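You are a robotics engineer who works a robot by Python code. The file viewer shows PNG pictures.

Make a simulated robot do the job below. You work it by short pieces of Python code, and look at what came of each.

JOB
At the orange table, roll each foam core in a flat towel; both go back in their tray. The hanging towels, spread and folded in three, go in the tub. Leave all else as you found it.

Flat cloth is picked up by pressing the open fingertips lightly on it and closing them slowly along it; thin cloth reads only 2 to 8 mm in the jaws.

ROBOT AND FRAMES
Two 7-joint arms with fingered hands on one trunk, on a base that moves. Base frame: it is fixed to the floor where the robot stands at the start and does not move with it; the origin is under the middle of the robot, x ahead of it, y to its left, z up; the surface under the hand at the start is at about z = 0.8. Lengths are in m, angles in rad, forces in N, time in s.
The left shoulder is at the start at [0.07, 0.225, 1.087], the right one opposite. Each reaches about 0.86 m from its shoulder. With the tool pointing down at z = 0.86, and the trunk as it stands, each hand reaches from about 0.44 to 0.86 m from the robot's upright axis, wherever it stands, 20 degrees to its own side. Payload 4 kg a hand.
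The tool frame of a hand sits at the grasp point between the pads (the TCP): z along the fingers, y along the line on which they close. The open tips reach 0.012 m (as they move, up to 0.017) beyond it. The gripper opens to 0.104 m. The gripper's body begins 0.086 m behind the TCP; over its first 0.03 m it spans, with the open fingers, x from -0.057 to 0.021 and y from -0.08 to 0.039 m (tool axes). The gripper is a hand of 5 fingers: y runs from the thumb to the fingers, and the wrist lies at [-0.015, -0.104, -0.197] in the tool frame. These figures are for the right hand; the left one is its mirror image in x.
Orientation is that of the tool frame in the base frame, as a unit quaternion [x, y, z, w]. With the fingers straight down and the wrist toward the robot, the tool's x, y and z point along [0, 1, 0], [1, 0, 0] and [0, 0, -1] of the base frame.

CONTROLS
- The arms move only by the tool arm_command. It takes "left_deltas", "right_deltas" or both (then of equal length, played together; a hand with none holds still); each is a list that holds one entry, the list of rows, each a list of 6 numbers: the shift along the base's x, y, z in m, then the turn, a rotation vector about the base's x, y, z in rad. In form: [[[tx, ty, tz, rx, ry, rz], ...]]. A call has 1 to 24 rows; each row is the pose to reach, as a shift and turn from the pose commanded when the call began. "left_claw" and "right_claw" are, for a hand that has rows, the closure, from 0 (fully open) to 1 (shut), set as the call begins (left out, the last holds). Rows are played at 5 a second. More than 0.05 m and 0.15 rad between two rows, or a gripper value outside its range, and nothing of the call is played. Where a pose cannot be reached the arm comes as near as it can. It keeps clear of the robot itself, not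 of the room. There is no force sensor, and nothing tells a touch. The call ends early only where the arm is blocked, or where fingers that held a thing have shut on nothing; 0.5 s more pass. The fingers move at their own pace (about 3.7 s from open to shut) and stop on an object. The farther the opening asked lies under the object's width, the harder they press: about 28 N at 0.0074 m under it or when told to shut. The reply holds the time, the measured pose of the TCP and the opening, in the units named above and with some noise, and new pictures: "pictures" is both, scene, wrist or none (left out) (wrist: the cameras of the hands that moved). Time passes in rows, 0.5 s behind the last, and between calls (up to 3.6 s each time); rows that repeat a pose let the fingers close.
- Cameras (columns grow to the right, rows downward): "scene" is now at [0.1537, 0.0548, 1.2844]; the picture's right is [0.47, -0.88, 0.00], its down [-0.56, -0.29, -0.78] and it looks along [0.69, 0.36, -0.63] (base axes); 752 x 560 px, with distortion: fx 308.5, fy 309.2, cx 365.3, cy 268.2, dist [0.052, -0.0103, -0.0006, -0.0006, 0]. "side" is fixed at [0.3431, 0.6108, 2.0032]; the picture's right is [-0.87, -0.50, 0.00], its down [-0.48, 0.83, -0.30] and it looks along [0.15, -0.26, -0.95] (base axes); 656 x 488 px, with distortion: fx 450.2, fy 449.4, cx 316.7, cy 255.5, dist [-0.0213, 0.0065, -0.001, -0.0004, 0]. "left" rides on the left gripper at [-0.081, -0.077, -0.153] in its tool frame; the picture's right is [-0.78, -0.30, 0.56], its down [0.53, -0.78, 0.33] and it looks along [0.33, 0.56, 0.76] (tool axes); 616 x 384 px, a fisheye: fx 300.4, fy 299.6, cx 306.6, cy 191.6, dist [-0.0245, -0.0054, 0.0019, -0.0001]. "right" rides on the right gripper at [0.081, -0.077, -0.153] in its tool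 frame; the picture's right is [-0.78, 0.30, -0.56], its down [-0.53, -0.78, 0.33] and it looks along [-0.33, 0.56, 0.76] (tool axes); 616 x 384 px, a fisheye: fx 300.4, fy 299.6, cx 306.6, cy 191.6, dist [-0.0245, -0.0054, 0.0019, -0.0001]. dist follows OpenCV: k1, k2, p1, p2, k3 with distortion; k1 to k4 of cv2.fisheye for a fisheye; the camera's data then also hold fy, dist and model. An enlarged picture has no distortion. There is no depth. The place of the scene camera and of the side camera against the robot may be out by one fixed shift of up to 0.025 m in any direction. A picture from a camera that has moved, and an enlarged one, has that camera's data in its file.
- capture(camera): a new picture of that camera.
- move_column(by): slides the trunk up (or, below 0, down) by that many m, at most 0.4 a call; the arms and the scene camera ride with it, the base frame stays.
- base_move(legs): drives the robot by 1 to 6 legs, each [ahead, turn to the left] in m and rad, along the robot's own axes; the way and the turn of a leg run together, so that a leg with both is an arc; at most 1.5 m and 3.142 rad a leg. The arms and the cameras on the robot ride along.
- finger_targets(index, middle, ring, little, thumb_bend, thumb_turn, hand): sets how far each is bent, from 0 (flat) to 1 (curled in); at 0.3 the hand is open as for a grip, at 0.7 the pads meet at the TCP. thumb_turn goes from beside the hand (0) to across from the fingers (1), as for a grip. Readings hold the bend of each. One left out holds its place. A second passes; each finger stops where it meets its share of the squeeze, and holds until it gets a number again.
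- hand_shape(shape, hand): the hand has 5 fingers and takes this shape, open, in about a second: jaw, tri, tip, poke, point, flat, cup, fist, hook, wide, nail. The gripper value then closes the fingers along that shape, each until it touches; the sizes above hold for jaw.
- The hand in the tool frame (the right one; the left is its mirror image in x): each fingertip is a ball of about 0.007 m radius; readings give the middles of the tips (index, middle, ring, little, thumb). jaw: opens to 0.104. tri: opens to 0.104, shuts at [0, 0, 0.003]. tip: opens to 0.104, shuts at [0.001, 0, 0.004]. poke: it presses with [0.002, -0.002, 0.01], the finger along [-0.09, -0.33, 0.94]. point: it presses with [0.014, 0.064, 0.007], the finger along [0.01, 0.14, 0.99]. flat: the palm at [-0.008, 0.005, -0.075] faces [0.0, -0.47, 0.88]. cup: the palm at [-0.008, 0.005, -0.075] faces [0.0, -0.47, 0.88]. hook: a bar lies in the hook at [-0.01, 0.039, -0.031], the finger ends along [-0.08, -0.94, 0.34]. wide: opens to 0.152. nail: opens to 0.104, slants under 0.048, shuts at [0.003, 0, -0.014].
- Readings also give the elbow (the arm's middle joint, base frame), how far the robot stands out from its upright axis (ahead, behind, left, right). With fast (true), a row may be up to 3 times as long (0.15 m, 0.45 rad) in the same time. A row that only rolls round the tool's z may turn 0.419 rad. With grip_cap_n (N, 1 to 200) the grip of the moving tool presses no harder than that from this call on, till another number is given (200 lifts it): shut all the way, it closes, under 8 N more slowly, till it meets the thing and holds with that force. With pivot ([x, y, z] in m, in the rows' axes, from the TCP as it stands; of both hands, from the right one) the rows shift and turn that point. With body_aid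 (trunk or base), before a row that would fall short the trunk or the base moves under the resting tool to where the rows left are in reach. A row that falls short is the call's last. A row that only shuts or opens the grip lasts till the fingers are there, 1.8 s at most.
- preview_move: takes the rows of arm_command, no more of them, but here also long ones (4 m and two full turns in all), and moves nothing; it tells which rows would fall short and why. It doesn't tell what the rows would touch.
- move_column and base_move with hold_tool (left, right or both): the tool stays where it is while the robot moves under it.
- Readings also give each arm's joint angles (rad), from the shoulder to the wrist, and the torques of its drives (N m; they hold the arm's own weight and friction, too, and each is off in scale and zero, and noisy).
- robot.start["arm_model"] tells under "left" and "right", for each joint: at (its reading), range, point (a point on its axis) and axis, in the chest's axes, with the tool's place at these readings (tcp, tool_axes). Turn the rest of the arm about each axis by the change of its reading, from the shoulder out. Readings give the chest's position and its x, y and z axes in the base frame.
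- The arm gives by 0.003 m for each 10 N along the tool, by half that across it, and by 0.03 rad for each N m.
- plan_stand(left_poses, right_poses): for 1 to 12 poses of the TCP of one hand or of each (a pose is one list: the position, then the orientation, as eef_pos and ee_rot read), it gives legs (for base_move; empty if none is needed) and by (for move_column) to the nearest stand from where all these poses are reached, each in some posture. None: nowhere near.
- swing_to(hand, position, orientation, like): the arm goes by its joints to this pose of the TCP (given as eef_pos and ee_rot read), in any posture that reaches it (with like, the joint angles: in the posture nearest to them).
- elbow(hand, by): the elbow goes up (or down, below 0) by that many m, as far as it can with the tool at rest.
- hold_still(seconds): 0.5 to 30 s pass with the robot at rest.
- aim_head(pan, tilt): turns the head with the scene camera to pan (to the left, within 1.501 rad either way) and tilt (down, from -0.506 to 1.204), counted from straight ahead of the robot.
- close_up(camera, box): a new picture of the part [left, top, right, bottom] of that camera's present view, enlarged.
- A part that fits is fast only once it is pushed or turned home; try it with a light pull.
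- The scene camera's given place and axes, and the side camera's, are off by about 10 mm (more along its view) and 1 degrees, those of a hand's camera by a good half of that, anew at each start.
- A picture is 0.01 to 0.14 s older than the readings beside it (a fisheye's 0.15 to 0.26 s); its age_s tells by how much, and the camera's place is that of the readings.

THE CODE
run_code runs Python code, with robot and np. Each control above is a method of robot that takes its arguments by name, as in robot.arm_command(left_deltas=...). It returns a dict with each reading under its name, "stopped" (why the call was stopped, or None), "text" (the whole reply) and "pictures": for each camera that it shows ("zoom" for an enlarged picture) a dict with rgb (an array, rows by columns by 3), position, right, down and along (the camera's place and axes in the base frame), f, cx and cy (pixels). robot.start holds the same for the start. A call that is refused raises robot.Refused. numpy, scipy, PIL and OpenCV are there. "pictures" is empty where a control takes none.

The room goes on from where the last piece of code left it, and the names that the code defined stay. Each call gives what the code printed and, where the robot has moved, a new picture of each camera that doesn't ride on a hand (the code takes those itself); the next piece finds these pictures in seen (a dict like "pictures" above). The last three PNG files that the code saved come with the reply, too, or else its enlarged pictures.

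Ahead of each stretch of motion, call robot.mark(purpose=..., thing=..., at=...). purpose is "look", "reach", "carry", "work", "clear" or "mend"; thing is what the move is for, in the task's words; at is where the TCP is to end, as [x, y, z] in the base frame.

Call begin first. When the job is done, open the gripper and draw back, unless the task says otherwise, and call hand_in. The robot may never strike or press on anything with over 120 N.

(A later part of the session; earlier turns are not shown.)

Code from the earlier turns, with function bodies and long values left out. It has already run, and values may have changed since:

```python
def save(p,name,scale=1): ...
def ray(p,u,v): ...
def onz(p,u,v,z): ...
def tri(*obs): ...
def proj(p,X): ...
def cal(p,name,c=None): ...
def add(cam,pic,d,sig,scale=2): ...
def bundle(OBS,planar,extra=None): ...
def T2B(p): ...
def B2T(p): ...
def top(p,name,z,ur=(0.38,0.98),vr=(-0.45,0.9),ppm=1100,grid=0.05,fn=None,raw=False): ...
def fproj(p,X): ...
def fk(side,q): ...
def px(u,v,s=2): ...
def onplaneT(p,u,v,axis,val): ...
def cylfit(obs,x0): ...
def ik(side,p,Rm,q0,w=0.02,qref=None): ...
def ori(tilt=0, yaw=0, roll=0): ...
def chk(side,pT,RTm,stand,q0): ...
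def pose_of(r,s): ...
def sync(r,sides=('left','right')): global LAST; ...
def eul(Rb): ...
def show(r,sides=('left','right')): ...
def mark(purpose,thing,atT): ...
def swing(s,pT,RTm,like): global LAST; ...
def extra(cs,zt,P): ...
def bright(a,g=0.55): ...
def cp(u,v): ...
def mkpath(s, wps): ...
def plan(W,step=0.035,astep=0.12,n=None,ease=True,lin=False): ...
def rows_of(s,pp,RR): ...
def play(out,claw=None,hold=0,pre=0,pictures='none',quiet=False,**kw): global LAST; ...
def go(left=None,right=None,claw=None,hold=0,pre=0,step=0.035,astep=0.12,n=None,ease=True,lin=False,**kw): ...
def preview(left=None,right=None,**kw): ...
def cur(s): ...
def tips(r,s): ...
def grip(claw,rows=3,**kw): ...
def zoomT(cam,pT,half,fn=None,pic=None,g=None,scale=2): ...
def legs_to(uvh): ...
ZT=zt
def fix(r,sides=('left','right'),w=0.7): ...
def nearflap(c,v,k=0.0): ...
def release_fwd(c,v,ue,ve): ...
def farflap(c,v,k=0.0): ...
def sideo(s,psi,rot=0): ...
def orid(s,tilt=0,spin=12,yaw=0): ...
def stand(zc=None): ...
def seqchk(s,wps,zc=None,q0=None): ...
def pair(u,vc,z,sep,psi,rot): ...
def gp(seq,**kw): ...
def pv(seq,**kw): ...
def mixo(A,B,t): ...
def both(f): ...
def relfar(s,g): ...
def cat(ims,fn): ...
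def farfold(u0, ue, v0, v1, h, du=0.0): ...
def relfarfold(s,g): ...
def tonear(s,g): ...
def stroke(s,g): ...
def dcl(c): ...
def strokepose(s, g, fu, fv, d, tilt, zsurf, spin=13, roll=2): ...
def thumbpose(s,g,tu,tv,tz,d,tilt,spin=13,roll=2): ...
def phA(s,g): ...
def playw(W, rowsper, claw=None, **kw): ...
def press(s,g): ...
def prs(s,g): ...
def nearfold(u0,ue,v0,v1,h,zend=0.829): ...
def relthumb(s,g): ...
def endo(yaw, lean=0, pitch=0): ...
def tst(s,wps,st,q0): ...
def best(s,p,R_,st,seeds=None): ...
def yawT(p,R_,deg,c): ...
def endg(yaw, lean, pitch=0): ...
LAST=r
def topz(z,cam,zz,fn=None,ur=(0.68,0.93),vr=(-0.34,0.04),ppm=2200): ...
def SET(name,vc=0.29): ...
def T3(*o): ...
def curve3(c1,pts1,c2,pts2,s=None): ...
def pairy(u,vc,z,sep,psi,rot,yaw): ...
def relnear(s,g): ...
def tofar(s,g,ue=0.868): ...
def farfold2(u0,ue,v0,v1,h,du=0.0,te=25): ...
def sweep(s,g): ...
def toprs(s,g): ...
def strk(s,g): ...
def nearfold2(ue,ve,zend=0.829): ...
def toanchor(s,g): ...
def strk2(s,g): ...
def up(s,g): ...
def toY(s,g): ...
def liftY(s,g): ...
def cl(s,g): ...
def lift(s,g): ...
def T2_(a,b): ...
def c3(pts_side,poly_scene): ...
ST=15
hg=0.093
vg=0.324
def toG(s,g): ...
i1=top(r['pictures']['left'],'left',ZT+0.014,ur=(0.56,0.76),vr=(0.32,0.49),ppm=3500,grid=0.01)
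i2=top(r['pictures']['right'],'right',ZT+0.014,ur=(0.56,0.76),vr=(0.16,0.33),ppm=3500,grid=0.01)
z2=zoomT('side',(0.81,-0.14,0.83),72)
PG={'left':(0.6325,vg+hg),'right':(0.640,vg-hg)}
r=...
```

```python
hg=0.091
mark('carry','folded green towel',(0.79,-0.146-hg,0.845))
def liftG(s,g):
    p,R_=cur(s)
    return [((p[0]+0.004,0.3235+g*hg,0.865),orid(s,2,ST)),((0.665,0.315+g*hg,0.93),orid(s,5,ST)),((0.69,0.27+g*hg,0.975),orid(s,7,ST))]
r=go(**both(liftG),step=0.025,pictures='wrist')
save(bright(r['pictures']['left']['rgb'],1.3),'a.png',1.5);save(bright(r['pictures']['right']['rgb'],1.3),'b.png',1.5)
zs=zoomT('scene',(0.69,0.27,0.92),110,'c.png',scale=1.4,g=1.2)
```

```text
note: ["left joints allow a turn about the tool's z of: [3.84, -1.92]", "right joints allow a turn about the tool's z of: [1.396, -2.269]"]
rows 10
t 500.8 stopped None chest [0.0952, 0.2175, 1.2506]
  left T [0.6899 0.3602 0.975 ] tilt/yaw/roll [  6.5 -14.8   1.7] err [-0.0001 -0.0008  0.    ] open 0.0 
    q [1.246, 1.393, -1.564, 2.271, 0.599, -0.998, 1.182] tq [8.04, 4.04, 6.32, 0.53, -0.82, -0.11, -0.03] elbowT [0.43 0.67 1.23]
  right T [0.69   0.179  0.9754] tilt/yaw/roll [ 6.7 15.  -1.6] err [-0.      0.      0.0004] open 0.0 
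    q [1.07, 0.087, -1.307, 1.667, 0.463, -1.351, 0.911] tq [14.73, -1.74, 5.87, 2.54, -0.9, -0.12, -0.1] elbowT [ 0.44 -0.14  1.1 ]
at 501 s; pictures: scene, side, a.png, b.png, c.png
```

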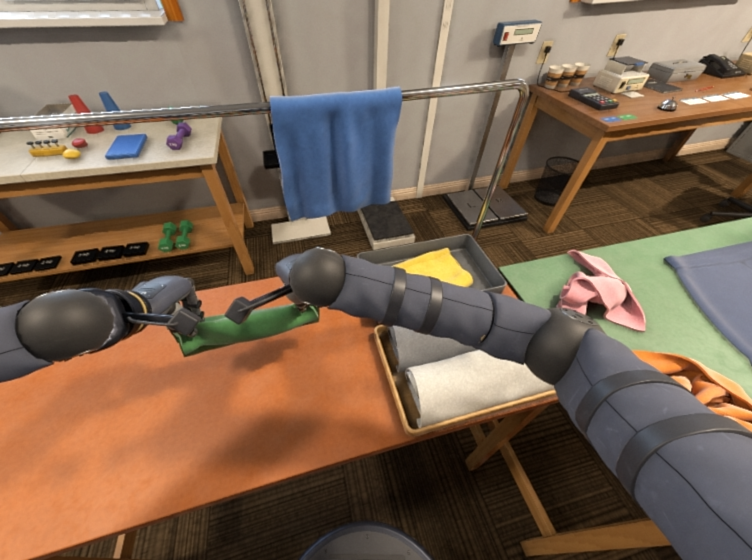

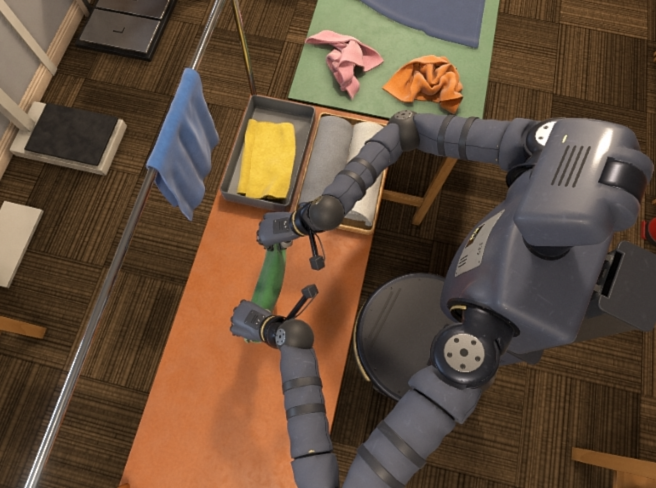

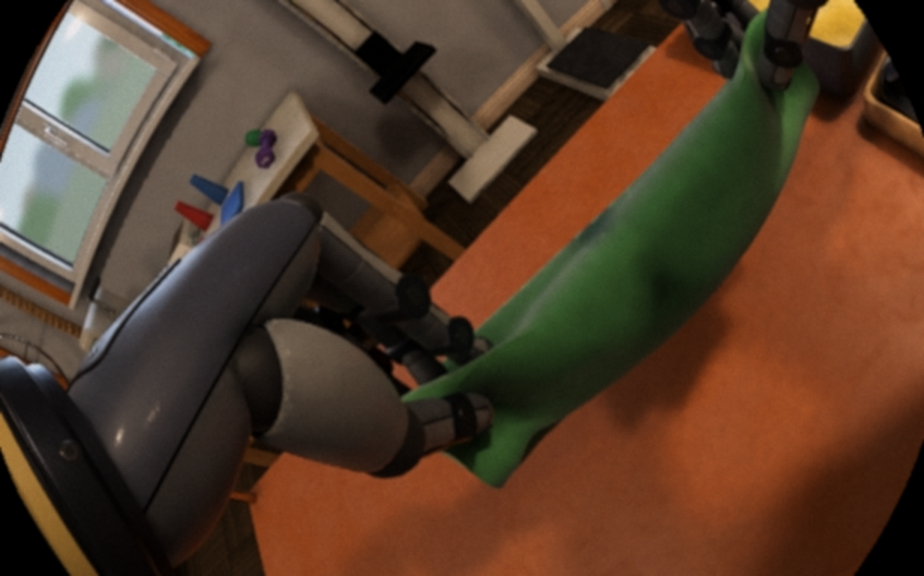

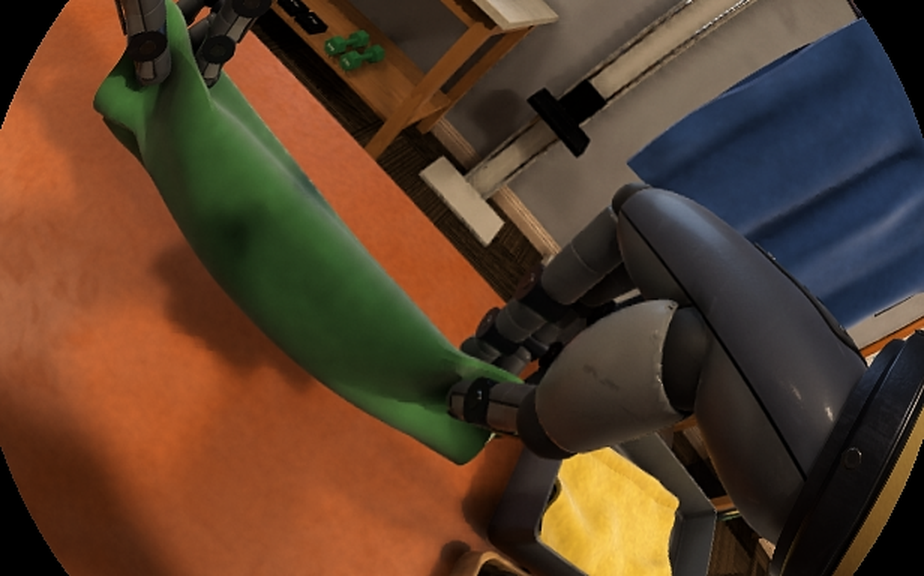

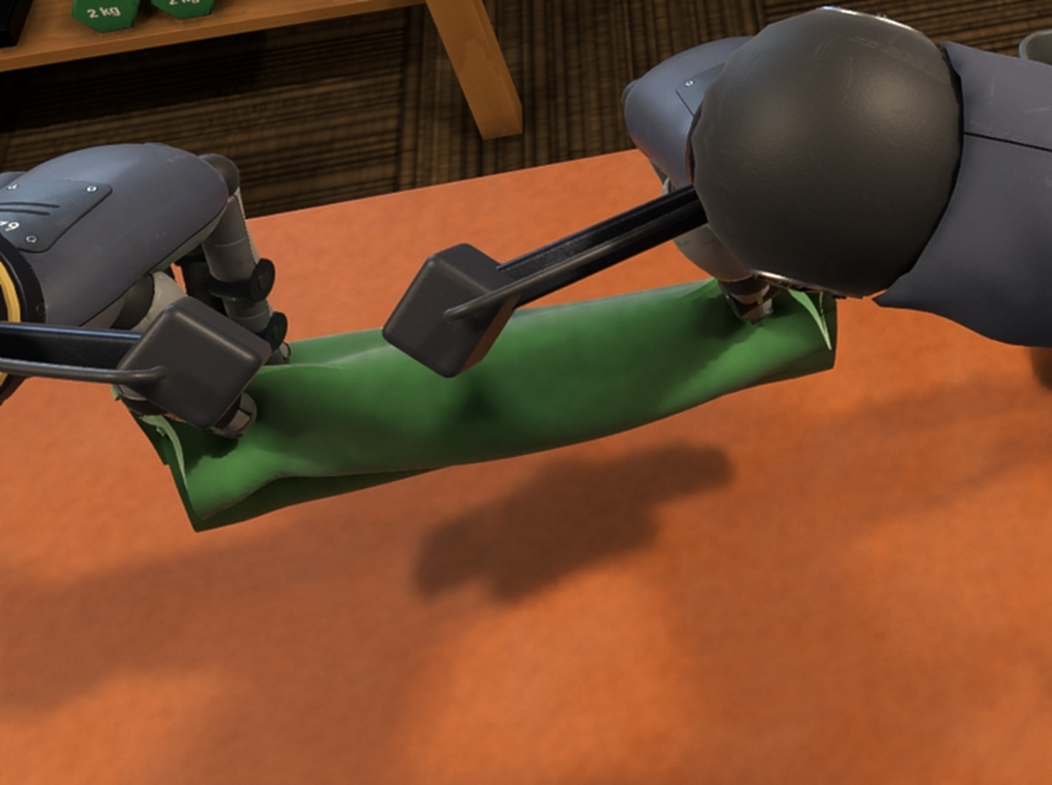

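```python
S_=cal(zs,'scene')
for p,vs in (((196,530),(0.39,0.398,0.405)),((835,367),(0.135,0.142))):
    print(p,[onplaneT(S_,p[0]/1.4,p[1]/1.4,1,v).round(3) for v in vs],[onplaneT(S_,p[0]/1.4,p[1]/1.4,2,z).round(3) for z in (0.885,0.90)])
z2=zoomT('side',(0.69,0.27,0.94),85,'a.png',scale=1.5,g=1.3)
vy=-0.147
def toTub(s,g):
    return [((0.745,0.08+g*hg,0.985),orid(s,9,ST)),((0.79,-0.08+g*hg,0.975),orid(s,13,ST)),((0.835,vy+g*hg,0.945),orid(s,17,ST)),((0.853,vy+g*hg,0.922),orid(s,19,ST))]
p=preview(**both(toTub))
```

```text
(196, 530) [array([0.659, 0.39 , 0.921]), array([0.671, 0.398, 0.904]), array([0.68 , 0.405, 0.889])] [array([0.683, 0.407, 0.885]), array([0.673, 0.4  , 0.9  ])]
(835, 367) [array([-1.954,  0.135,  4.763]), array([-0.102,  0.142,  2.053])] [array([0.696, 0.145, 0.885]), array([0.685, 0.145, 0.9  ])]
every row is in reach
left fingertips at the last pose, as now bent (base frame): [[0.839, 0.178, 0.919], [0.839, 0.197, 0.919], [0.834, 0.21, 0.924], [0.83, 0.225, 0.937], [0.818, 0.183, 0.911]]
right fingertips at the last pose, as now bent (base frame): [[0.89, 0.013, 0.919], [0.897, 0.0, 0.92], [0.9, -0.015, 0.923], [0.905, -0.029, 0.938], [0.874, 0.0, 0.913]]
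at 501 s; pictures: scene, side, a.png
```

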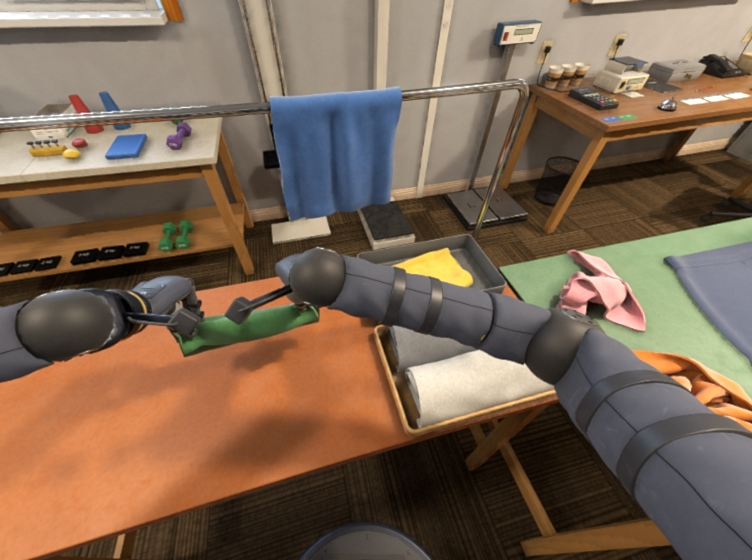

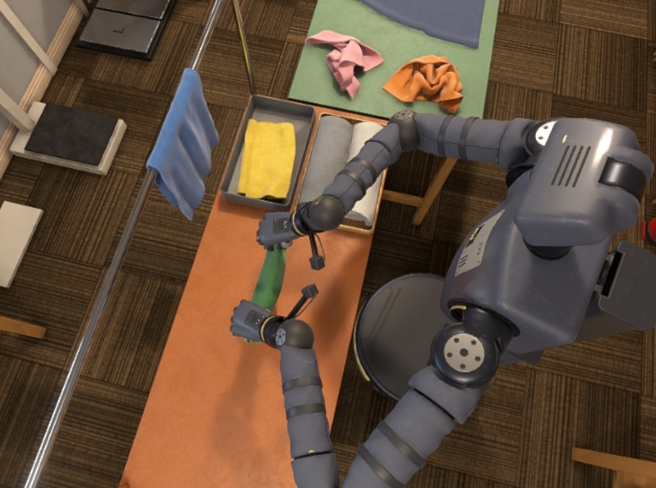

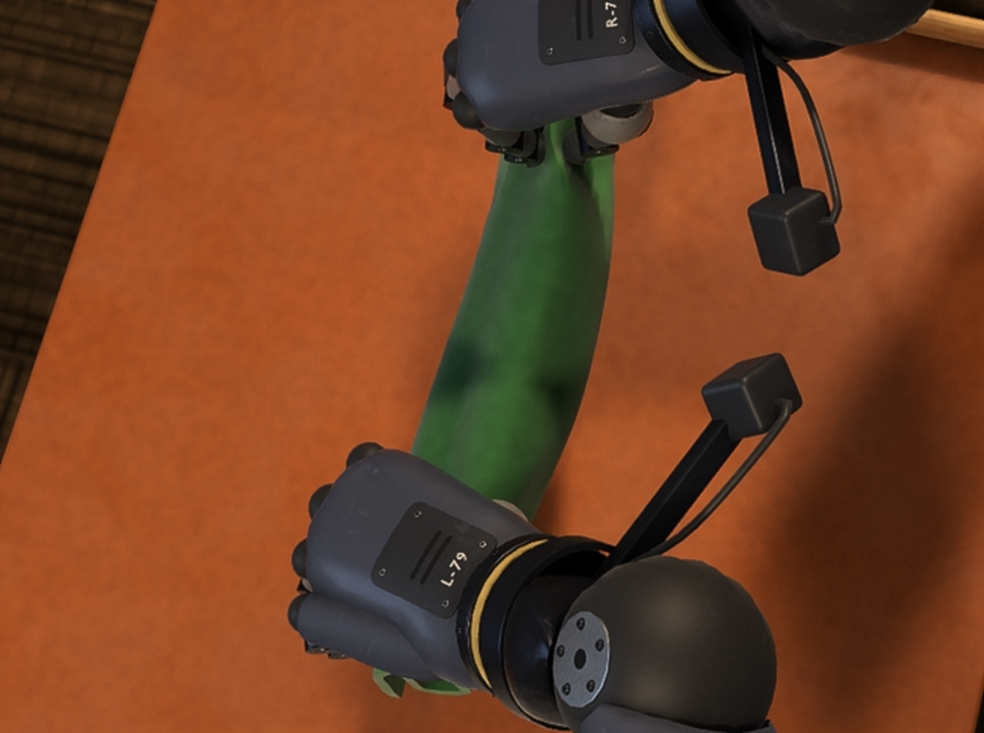

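```python
def toTub(s,g):
    return [((0.745,0.08+g*hg,0.985),orid(s,9,ST)),((0.79,-0.08+g*hg,0.977),orid(s,13,ST)),((0.835,vy+g*hg,0.948),orid(s,17,ST)),((0.858,vy+g*hg,0.915),orid(s,19,ST))]
def layG(s,g,t=-12):
    return [((0.835,vy+g*hg,0.893),orid(s,12,ST)),((0.795,vy+g*hg,0.878),orid(s,0,ST)),((0.766,vy+g*hg,0.872),orid(s,t,ST))]
for t in (-8,-12,-16):
    p=preview(**both(lambda s,g:toTub(s,g)+layG(s,g,t)+[((0.775,vy+g*hg,0.84),orid(s,t/2,ST))]))
W=both(toTub)
r=go(**W,step=0.03,pictures='wrist')
z2=zoomT('side',(0.83,-0.14,0.85),72,'c.png',scale=1.5,g=1.2)
zs=zoomT('scene',(0.84,-0.14,0.86),66,'a.png',scale=1.4,g=1.2)
```

```text
every row is in reach
left fingertips at the last pose, as now bent (base frame): [[0.763, 0.155, 0.836], [0.763, 0.174, 0.834], [0.759, 0.188, 0.839], [0.761, 0.205, 0.851], [0.74, 0.161, 0.836]]
right fingertips at the last pose, as now bent (base frame): [[0.813, -0.009, 0.835], [0.82, -0.022, 0.835], [0.825, -0.037, 0.839], [0.836, -0.049, 0.851], [0.797, -0.022, 0.837]]
every row is in reach
left fingertips at the last pose, as now bent (base frame): [[0.762, 0.155, 0.836], [0.763, 0.174, 0.834], [0.759, 0.188, 0.839], [0.761, 0.205, 0.851], [0.74, 0.161, 0.837]]
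right fingertips at the last pose, as now bent (base frame): [[0.813, -0.009, 0.835], [0.82, -0.022, 0.834], [0.825, -0.037, 0.838], [0.836, -0.049, 0.851], [0.797, -0.022, 0.838]]
every row is in reach
left fingertips at the last pose, as now bent (base frame): [[0.762, 0.155, 0.836], [0.763, 0.174, 0.834], [0.759, 0.188, 0.839], [0.761, 0.205, 0.85], [0.74, 0.161, 0.837]]
right fingertips at the last pose, as now bent (base frame): [[0.813, -0.009, 0.835], [0.82, -0.022, 0.834], [0.825, -0.037, 0.838], [0.836, -0.049, 0.85], [0.797, -0.022, 0.838]]
note: ["left joints allow a turn about the tool's z of: [0.698, -0.349]", "right joints allow a turn about the tool's z of: [0.0, 0.0]"]
rows 19
t 505.6 stopped None chest [0.0952, 0.2171, 1.2513]
  left T [ 0.8575 -0.0576  0.9157] tilt/yaw/roll [ 18.2 -14.1   4.8] err [-0.0005 -0.0016  0.0007] open 0.0 
    q [1.243, -0.094, -1.593, 0.768, 0.346, -0.949, 1.311] tq [19.26, -0.59, 3.78, 0.6, -0.93, -0.33, -0.07] elbowT [0.56 0.25 1.14]
  right T [ 0.8585 -0.2383  0.9145] tilt/yaw/roll [18.3 14.1 -4.7] err [ 0.0005 -0.0003 -0.0005] open 0.0 
    q [1.082, 0.415, -0.988, 0.7, 1.449, -0.545, -0.634] tq [19.01, 4.23, 3.65, 3.51, -0.09, 1.03, -0.04] elbowT [ 0.4  -0.24  1.12]
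at 506 s; pictures: scene, side, c.png, a.png
```

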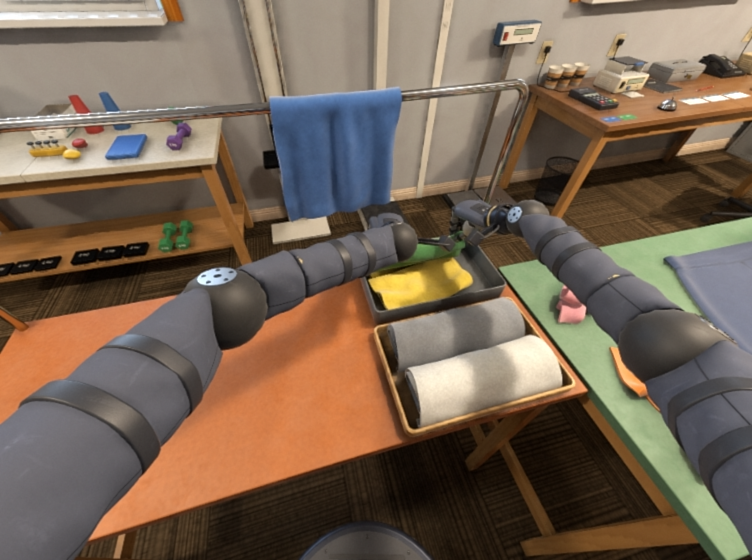

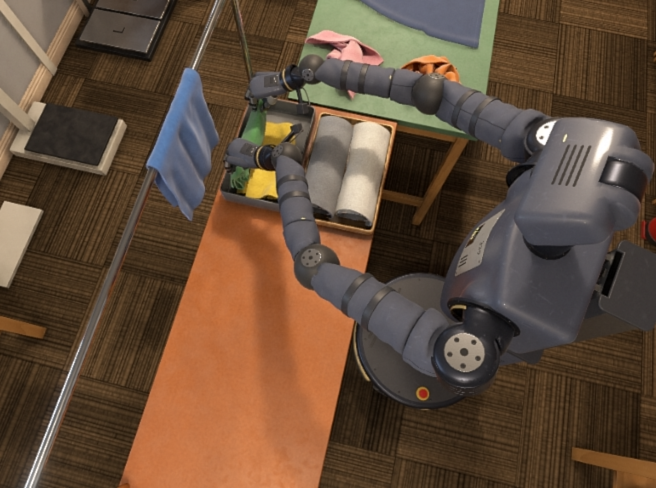

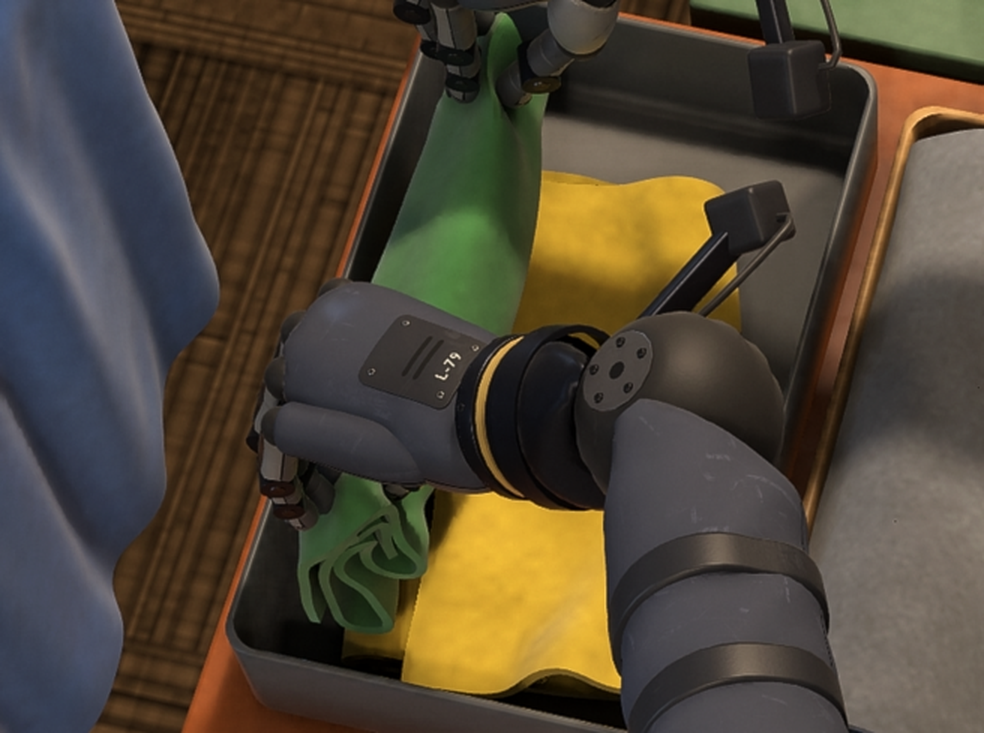

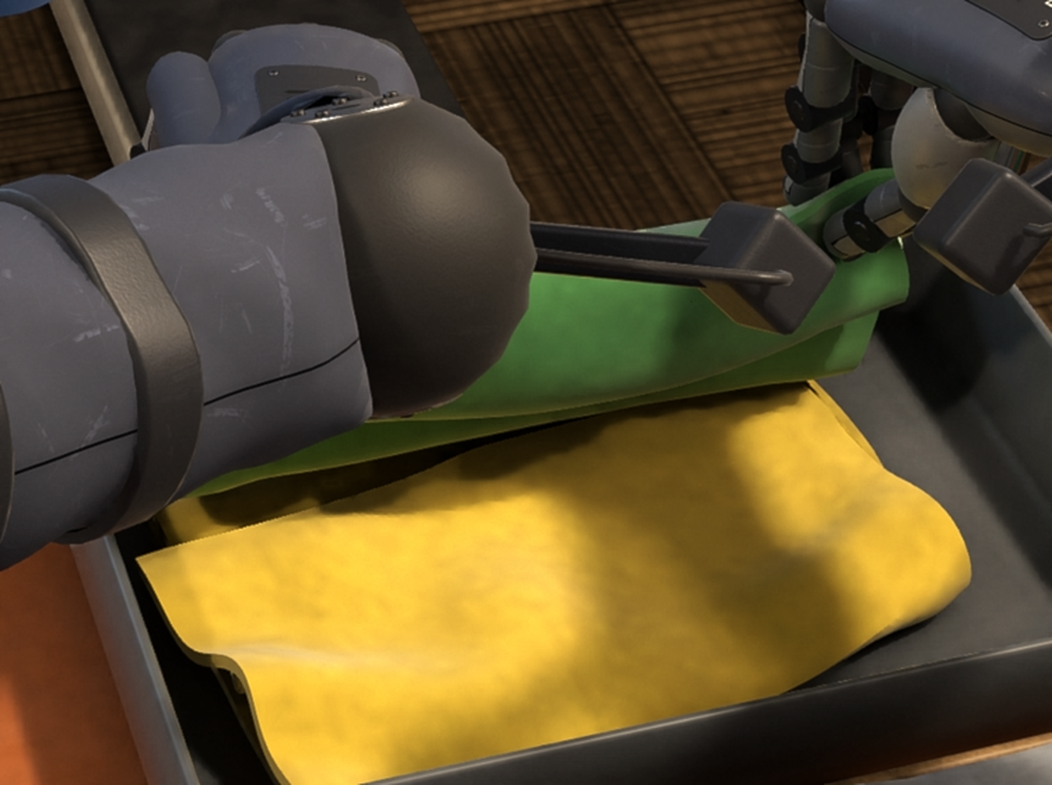

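```python
S_=cal(zs,'scene')
for p in ((200,494),(400,452),(600,405),(850,370)): print(p,[onplaneT(S_,p[0]/1.4,p[1]/1.4,2,z).round(3) for z in (0.825,0.835)])
vy=-0.143
def layG(s,g,t=-15):
    return [((0.856,vy+g*hg,0.899),orid(s,18,ST)),((0.832,vy+g*hg,0.887),orid(s,11,ST)),((0.797,vy+g*hg,0.876),orid(s,-2,ST)),((0.770,vy+g*hg,0.872),orid(s,t,ST))]
W=both(layG)
p=preview(**W)
if 'every row' in p['text']:
    r=go(**W,step=0.02,astep=0.09,pictures='wrist')
    z2=zoomT('side',(0.81,-0.14,0.85),72,'c.png',scale=1.5,g=1.2)
    save(bright(r['pictures']['left']['rgb'],1.2),'a.png',1.5);save(bright(r['pictures']['right']['rgb'],1.2),'b.png',1.5)
```

```text
(200, 494) [array([ 0.858, -0.03 ,  0.825]), array([ 0.849, -0.027,  0.835])]
(400, 452) [array([ 0.859, -0.102,  0.825]), array([ 0.851, -0.098,  0.835])]
(600, 405) [array([ 0.863, -0.178,  0.825]), array([ 0.855, -0.173,  0.835])]
(850, 370) [array([ 0.858, -0.271,  0.825]), array([ 0.849, -0.265,  0.835])]
every row is in reach
left fingertips at the last pose, as now bent (base frame): [[0.757, 0.158, 0.866], [0.756, 0.173, 0.864], [0.754, 0.191, 0.87], [0.757, 0.208, 0.88], [0.735, 0.163, 0.873]]
right fingertips at the last pose, as now bent (base frame): [[0.806, -0.007, 0.866], [0.813, -0.02, 0.866], [0.818, -0.035, 0.869], [0.831, -0.047, 0.88], [0.792, -0.019, 0.872]]
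note: ["left joints allow a turn about the tool's z of: [0.873, -0.349]", "right joints allow a turn about the tool's z of: [1.396, 0.0]"]
rows 10
t 508.0 stopped None chest [0.0955, 0.2173, 1.2519]
  left T [ 0.7703 -0.0531  0.8719] tilt/yaw/roll [-14.4 -14.5  -4. ] err [ 0.0003 -0.0011 -0.0001] open 0.0 
    q [1.229, -0.119, -1.443, 0.661, 0.967, -1.091, 0.895] tq [19.39, -1.64, 3.08, 1.23, -0.33, -0.23, -0.13] elbowT [0.56 0.24 1.14]
  right T [ 0.7703 -0.2341  0.8714] tilt/yaw/roll [-14.4  14.3   3.8] err [ 0.0003 -0.0001 -0.0006] open 0.0 
    q [1.211, 0.333, -1.178, 0.503, 1.405, -1.061, -0.442] tq [20.02, 2.65, 2.09, 1.66, -0.31, 0.17, -0.18] elbowT [ 0.43 -0.22  1.15]
at 508 s; pictures: scene, side, c.png, a.png, b.png
```

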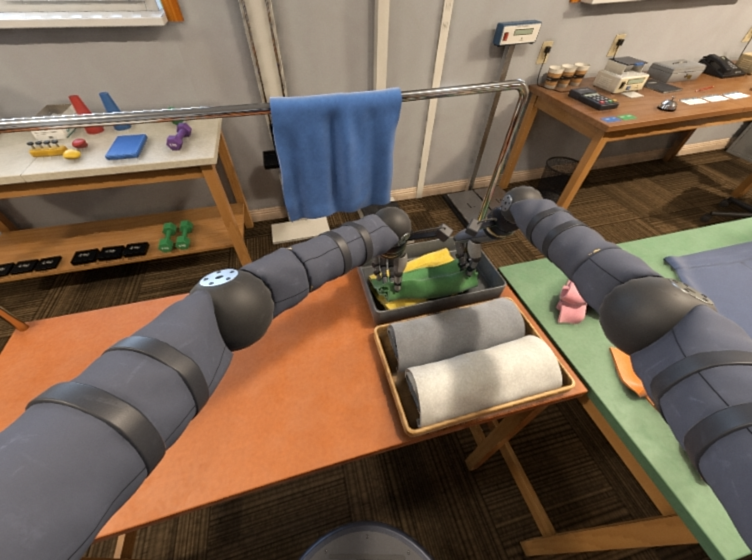

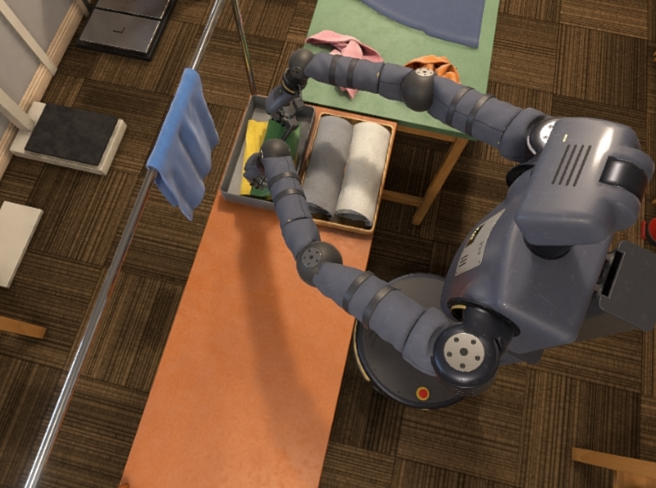

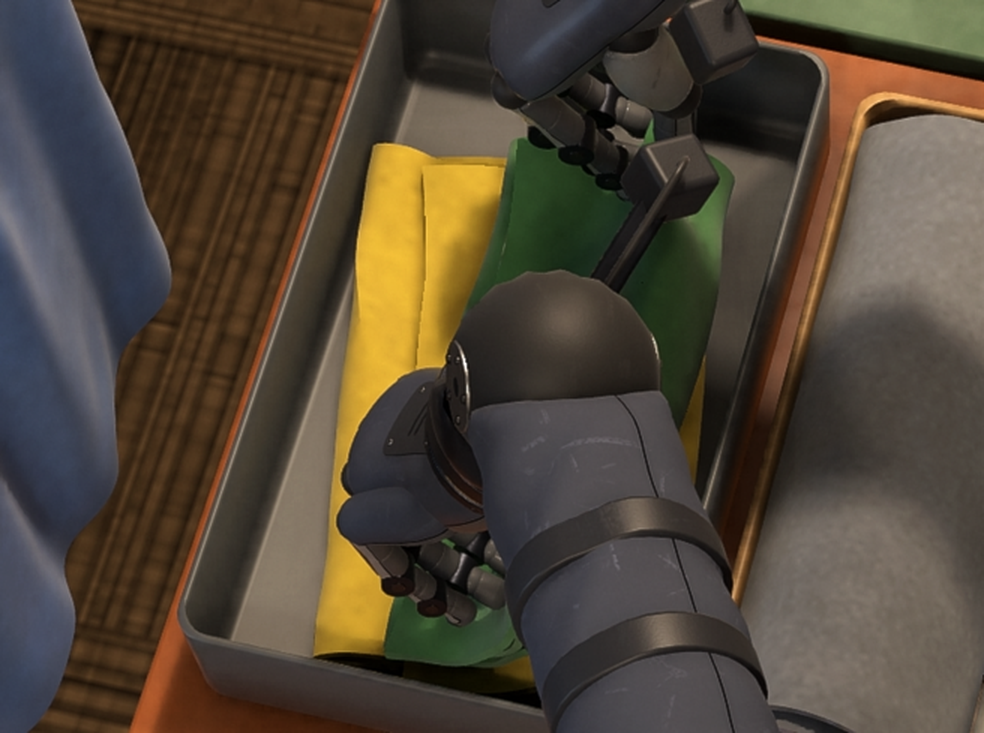

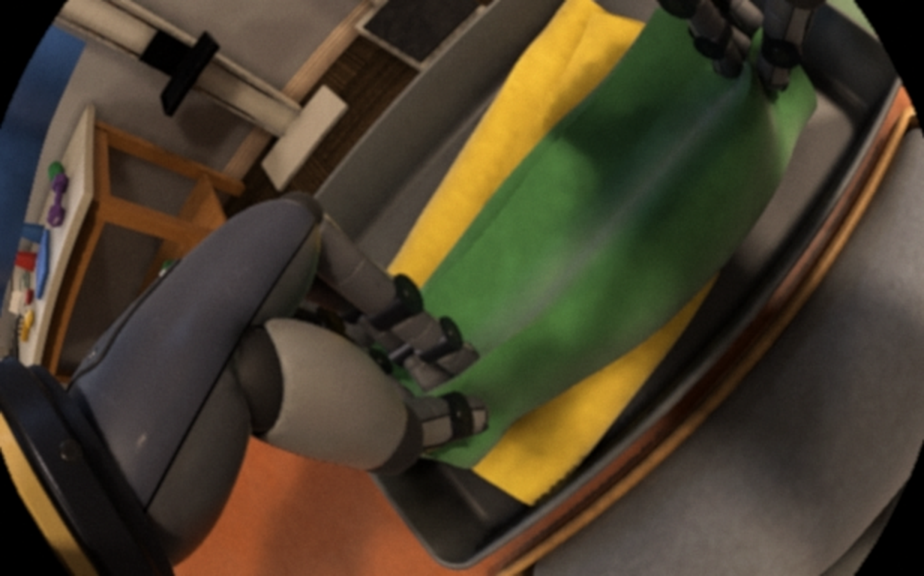

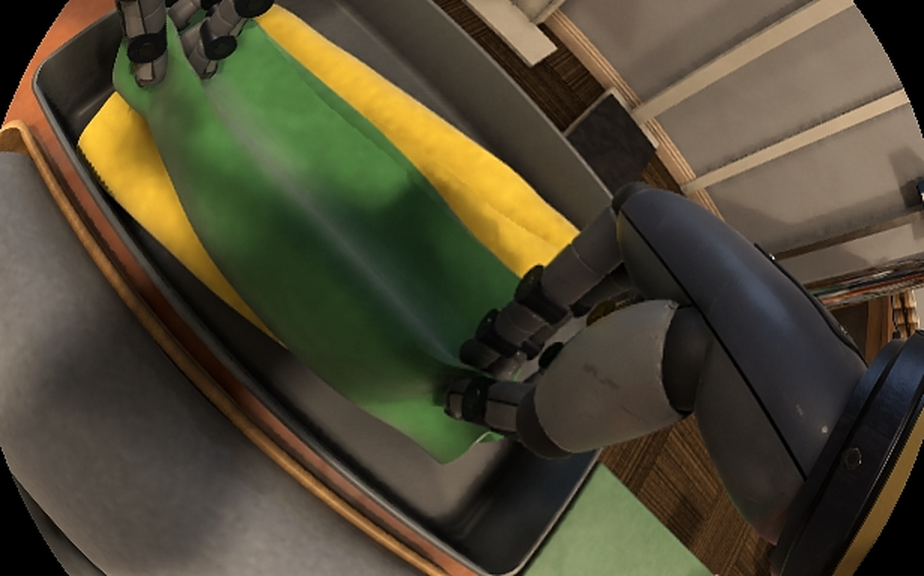

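```python
W=both(lambda s,g:[((0.776,vy+g*hg,0.856),orid(s,-13,ST)),((0.787,vy+g*hg,0.838),orid(s,-6,ST))])
p=preview(**W)
if 'every row' in p['text']:
    r=go(**W,n=5,pictures='wrist')
    z2=zoomT('side',(0.81,-0.14,0.84),72,'c.png',scale=1.5,g=1.2)
    save(bright(r['pictures']['left']['rgb'],1.2),'a.png',1.5);save(bright(r['pictures']['right']['rgb'],1.2),'b.png',1.5)
```

```text
every row is in reach
left fingertips at the last pose, as now bent (base frame): [[0.773, 0.162, 0.834], [0.772, 0.178, 0.832], [0.769, 0.196, 0.837], [0.771, 0.212, 0.849], [0.751, 0.168, 0.835]]
right fingertips at the last pose, as now bent (base frame): [[0.823, -0.002, 0.834], [0.828, -0.014, 0.833], [0.835, -0.03, 0.837], [0.846, -0.042, 0.849], [0.807, -0.014, 0.836]]
note: ["left joints allow a turn about the tool's z of: [0.698, -0.349]", "right joints allow a turn about the tool's z of: [1.396, 0.0]"]
rows 5
t 509.7 stopped None chest [0.0923, 0.2172, 1.252]
  left T [ 0.7842 -0.0547  0.8438] tilt/yaw/roll [ -5.9 -14.9  -1.8] err [-0.0028 -0.0027  0.0058] open 0.0 
    q [1.182, -0.138, -1.517, 0.637, 0.808, -0.965, 1.005] tq [15.22, 0.5, 1.59, -0.7, -0.72, -0.44, -0.2] elbowT [0.55 0.24 1.13]
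  right T [ 0.7861 -0.2341  0.842 ] tilt/yaw/roll [-5.8 14.7  2. ] err [-0.0009 -0.0001  0.004 ] open 0.0 
    q [1.131, 0.335, -1.121, 0.499, 1.419, -0.869, -0.531] tq [16.96, 2.08, 1.49, 1.58, -0.12, 0.49, -0.16] elbowT [ 0.42 -0.22  1.12]
at 510 s; pictures: scene, side, c.png, a.png, b.png
```

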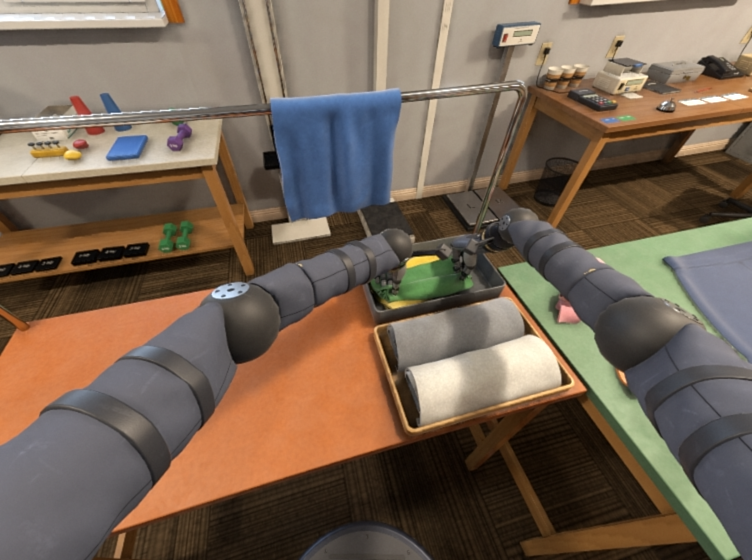

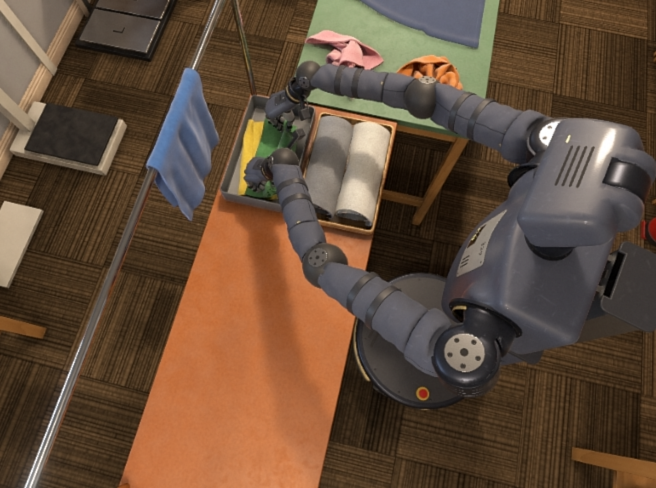

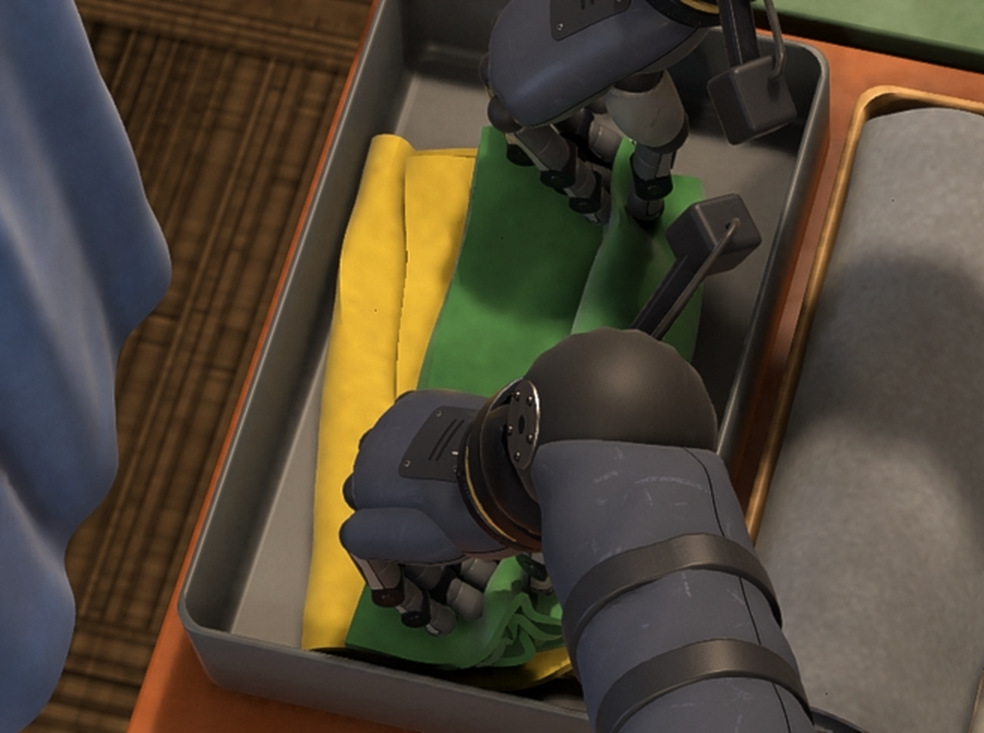

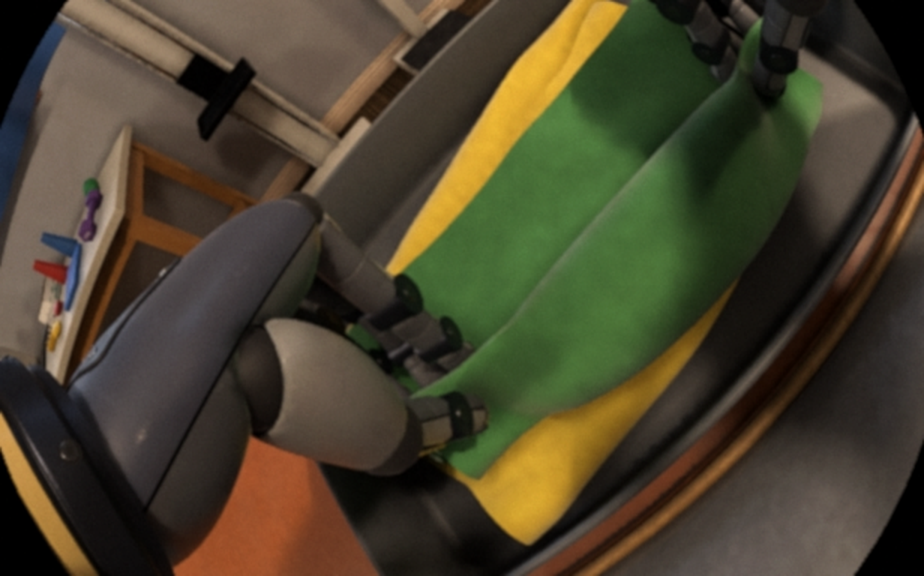

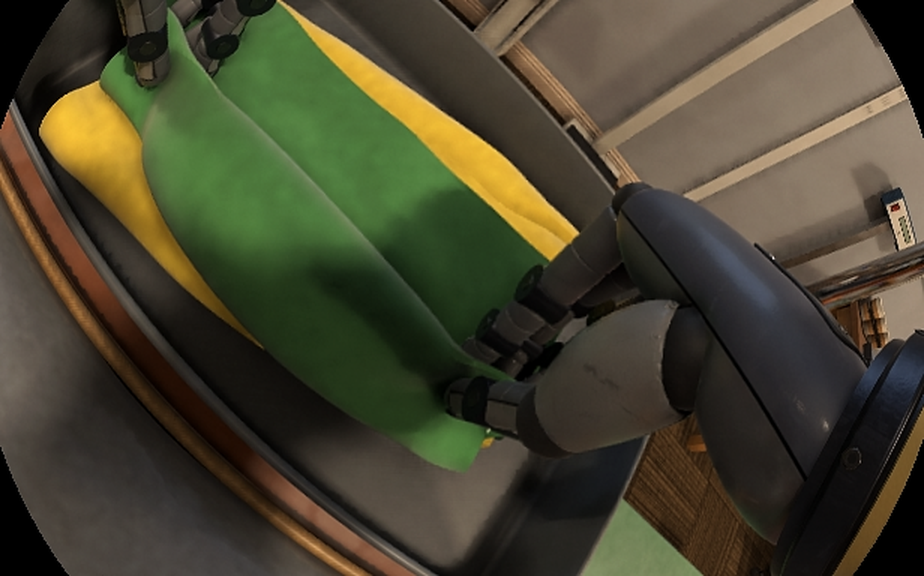

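```python
mark('clear','folded green towel',(0.75,-0.15,0.95))
W=both(lambda s,g:[((0.783,vy+g*hg,0.8385),orid(s,0,ST)),((0.779,vy+g*(hg-0.001),0.8345),orid(s,1,ST))])
r=playw(W,[3,5],claw={'left':0.53,'right':0.53})
print(tips(r,'left').round(4));print(tips(r,'right').round(4))
if not r['stopped']:
    r=go(**both(lambda s,g:[((0.779,vy+g*hg,0.88),orid(s,1,ST)),((0.745,-0.09+g*0.098,0.955),orid(s,10,12,-4))]),n=7,pictures='wrist')
    z2=zoomT('side',(0.81,-0.14,0.84),72,'c.png',scale=1.5,g=1.2)
    save(bright(r['pictures']['left']['rgb'],1.2),'a.png',1.5);save(bright(r['pictures']['right']['rgb'],1.2),'b.png',1.5)
```

```text
note: ["left joints allow a turn about the tool's z of: [0.698, -0.349]", "right joints allow a turn about the tool's z of: [1.745, -0.349]"]
rows 8
t 511.8 stopped None chest [0.0946, 0.2174, 1.252]
  left T [ 0.7795 -0.0534  0.8363] tilt/yaw/roll [  1.2 -15.    0.2] err [ 0.0005 -0.0004  0.0018] open 0.0335 
    q [1.157, -0.077, -1.597, 0.819, 0.606, -0.981, 1.23] tq [16.49, -2.68, 3.8, 1.93, -0.09, 0.06, -0.05] elbowT [0.56 0.26 1.12]
  right T [ 0.7798 -0.2329  0.8365] tilt/yaw/roll [ 1.2 14.9 -0.2] err [0.0008 0.0001 0.002 ] open 0.0493 
    q [1.028, 0.483, -1.121, 0.798, 1.353, -0.73, -0.401] tq [14.78, 3.53, 2.68, 2.51, 0.07, -0.08, -0.1] elbowT [ 0.38 -0.25  1.1 ]
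[[ 0.8011 -0.0657  0.8327]
 [ 0.8081 -0.0495  0.8342]
 [ 0.8095 -0.0333  0.8373]
 [ 0.8144 -0.0188  0.8491]
 [ 0.7615 -0.0489  0.8339]]
[[ 0.8096 -0.2195  0.8316]
 [ 0.8131 -0.2346  0.8333]
 [ 0.8174 -0.2516  0.8372]
 [ 0.8215 -0.2654  0.8489]
 [ 0.7495 -0.2409  0.8331]]
note: ["left joints allow a turn about the tool's z of: [2.443, -1.571]", "right joints allow a turn about the tool's z of: [2.618, -1.571]"]
rows 7
t 514.2 stopped None chest [0.0956, 0.2172, 1.2519]
  left T [0.7453 0.0078 0.9549] tilt/yaw/roll [  9.7 -15.7   2.2] err [ 0.0003 -0.0002 -0.0001] open 0.0474 
    q [1.318, 0.253, -1.609, 1.546, 0.508, -1.328, 1.435] tq [17.6, -1.46, 7.25, 1.31, -0.75, 0.07, -0.05] elbowT [0.6  0.36 1.17]
  right T [ 0.7452 -0.1892  0.9549] tilt/yaw/roll [ 9.7  7.9 -1.9] err [ 0.0002 -0.0012 -0.0001] open 0.0487 
    q [1.054, 0.768, -1.155, 1.51, 0.913, -0.813, 0.36] tq [15.22, 2.72, 6.42, 2.19, -0.12, 0.74, -0.12] elbowT [ 0.32 -0.32  1.14]
at 514 s; pictures: scene, side, c.png, a.png, b.png
```

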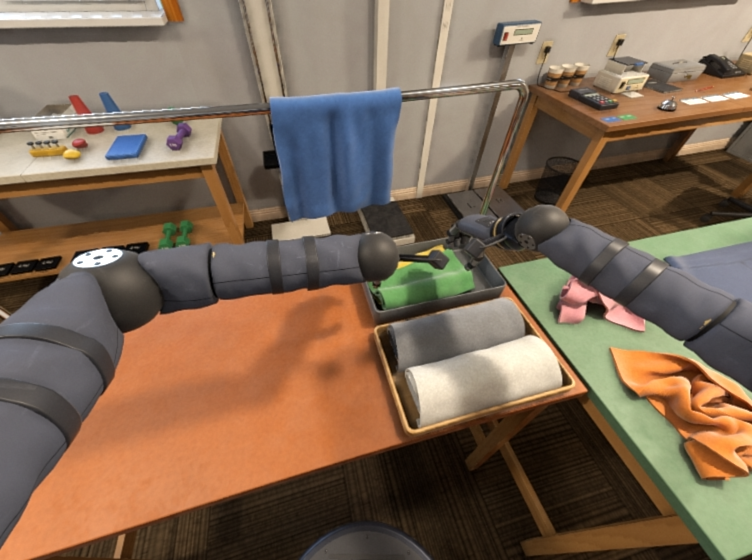

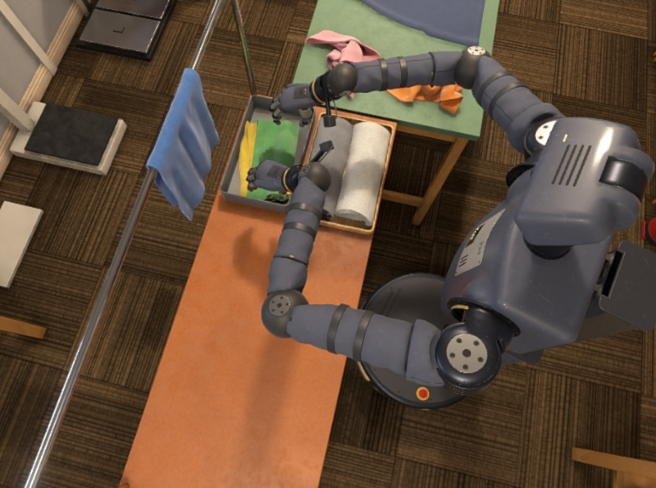

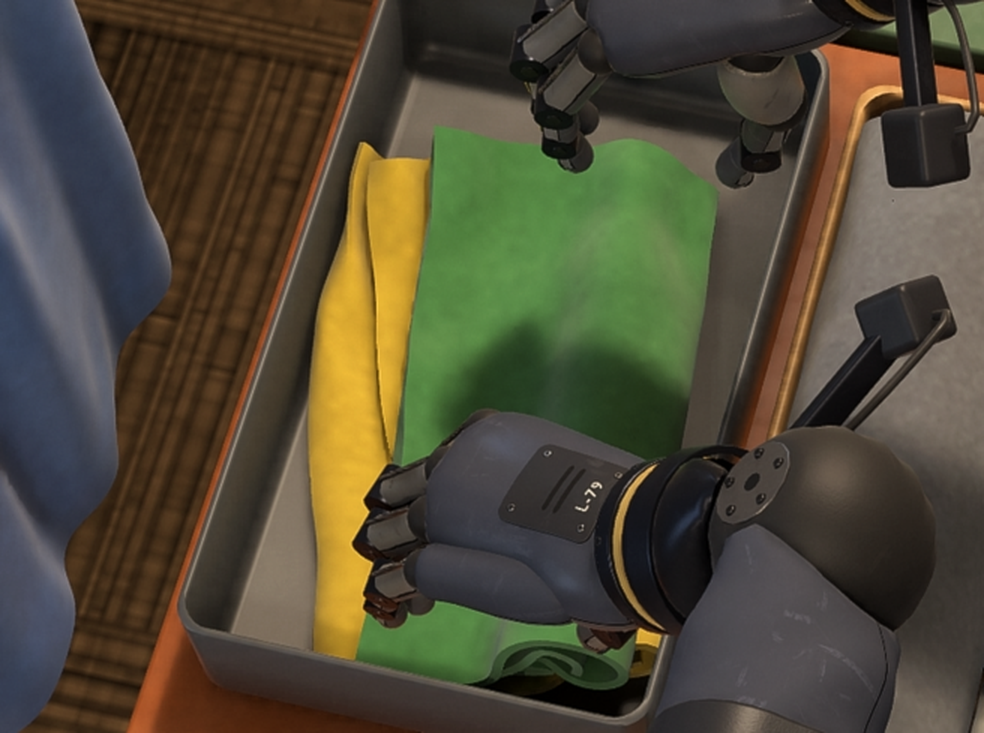

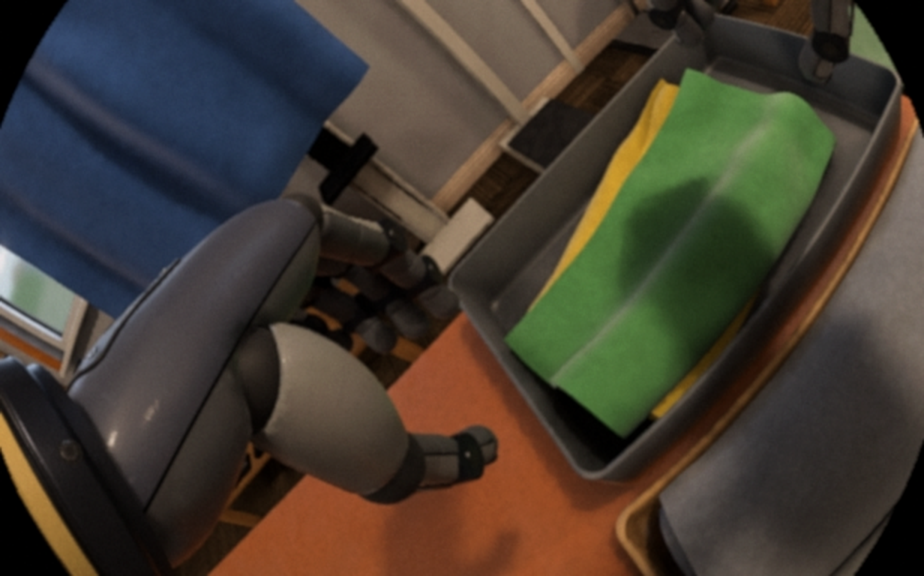

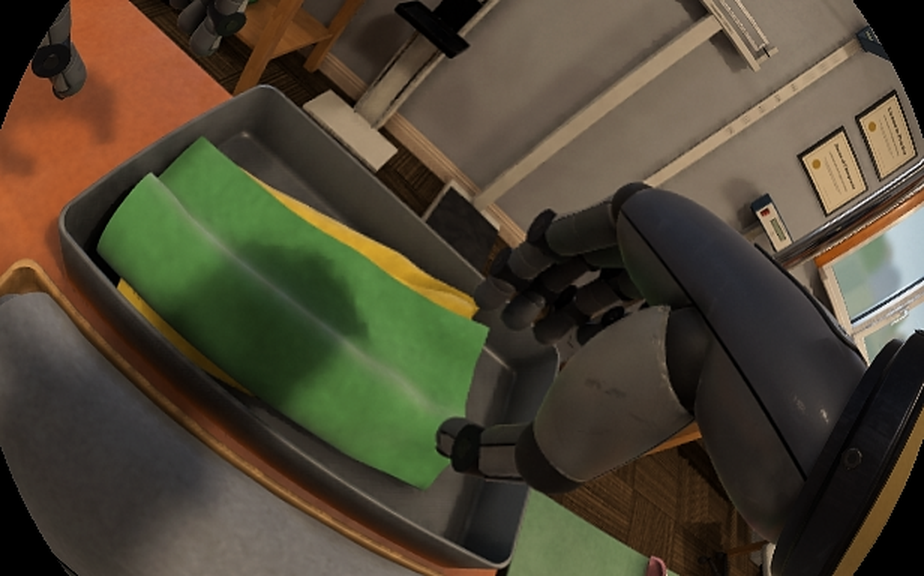

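```python
topz(z2,'side',0.835).save('a.png')
z4=zoomT('side',(0.79,-0.02,0.84),30,'b.png',scale=1.6,g=1.5)
zs=zoomT('scene',(0.80,-0.14,0.84),60,'c.png',scale=1.5,g=1.2)
PL,PRr=cal(r['pictures']['left'],'left'),cal(r['pictures']['right'],'right')
for nm,a,b in (('crestL',(553,385),(151,174)),('farL',(506,340),(203,138)),('nearL',(624,436),(98,247)),('farR',(686,69),(489,328)),('nearR',(835,143),(425,487))):
    X,e=tri((PL,a[0]/1.5,a[1]/1.5),(PRr,b[0]/1.5,b[1]/1.5));print(nm,B2T(X).round(3),round(e,4))
```

```text
crestL [ 0.77  -0.003  0.858] 0.0014
farL [0.834 0.008 0.84 ] 0.0004
nearL [ 0.718 -0.015  0.851] 0.0007
farR [ 0.871 -0.246  0.854] 0.0003
nearR [ 0.751 -0.271  0.807] 0.0013
at 514 s; pictures: a.png, b.png, c.png
```

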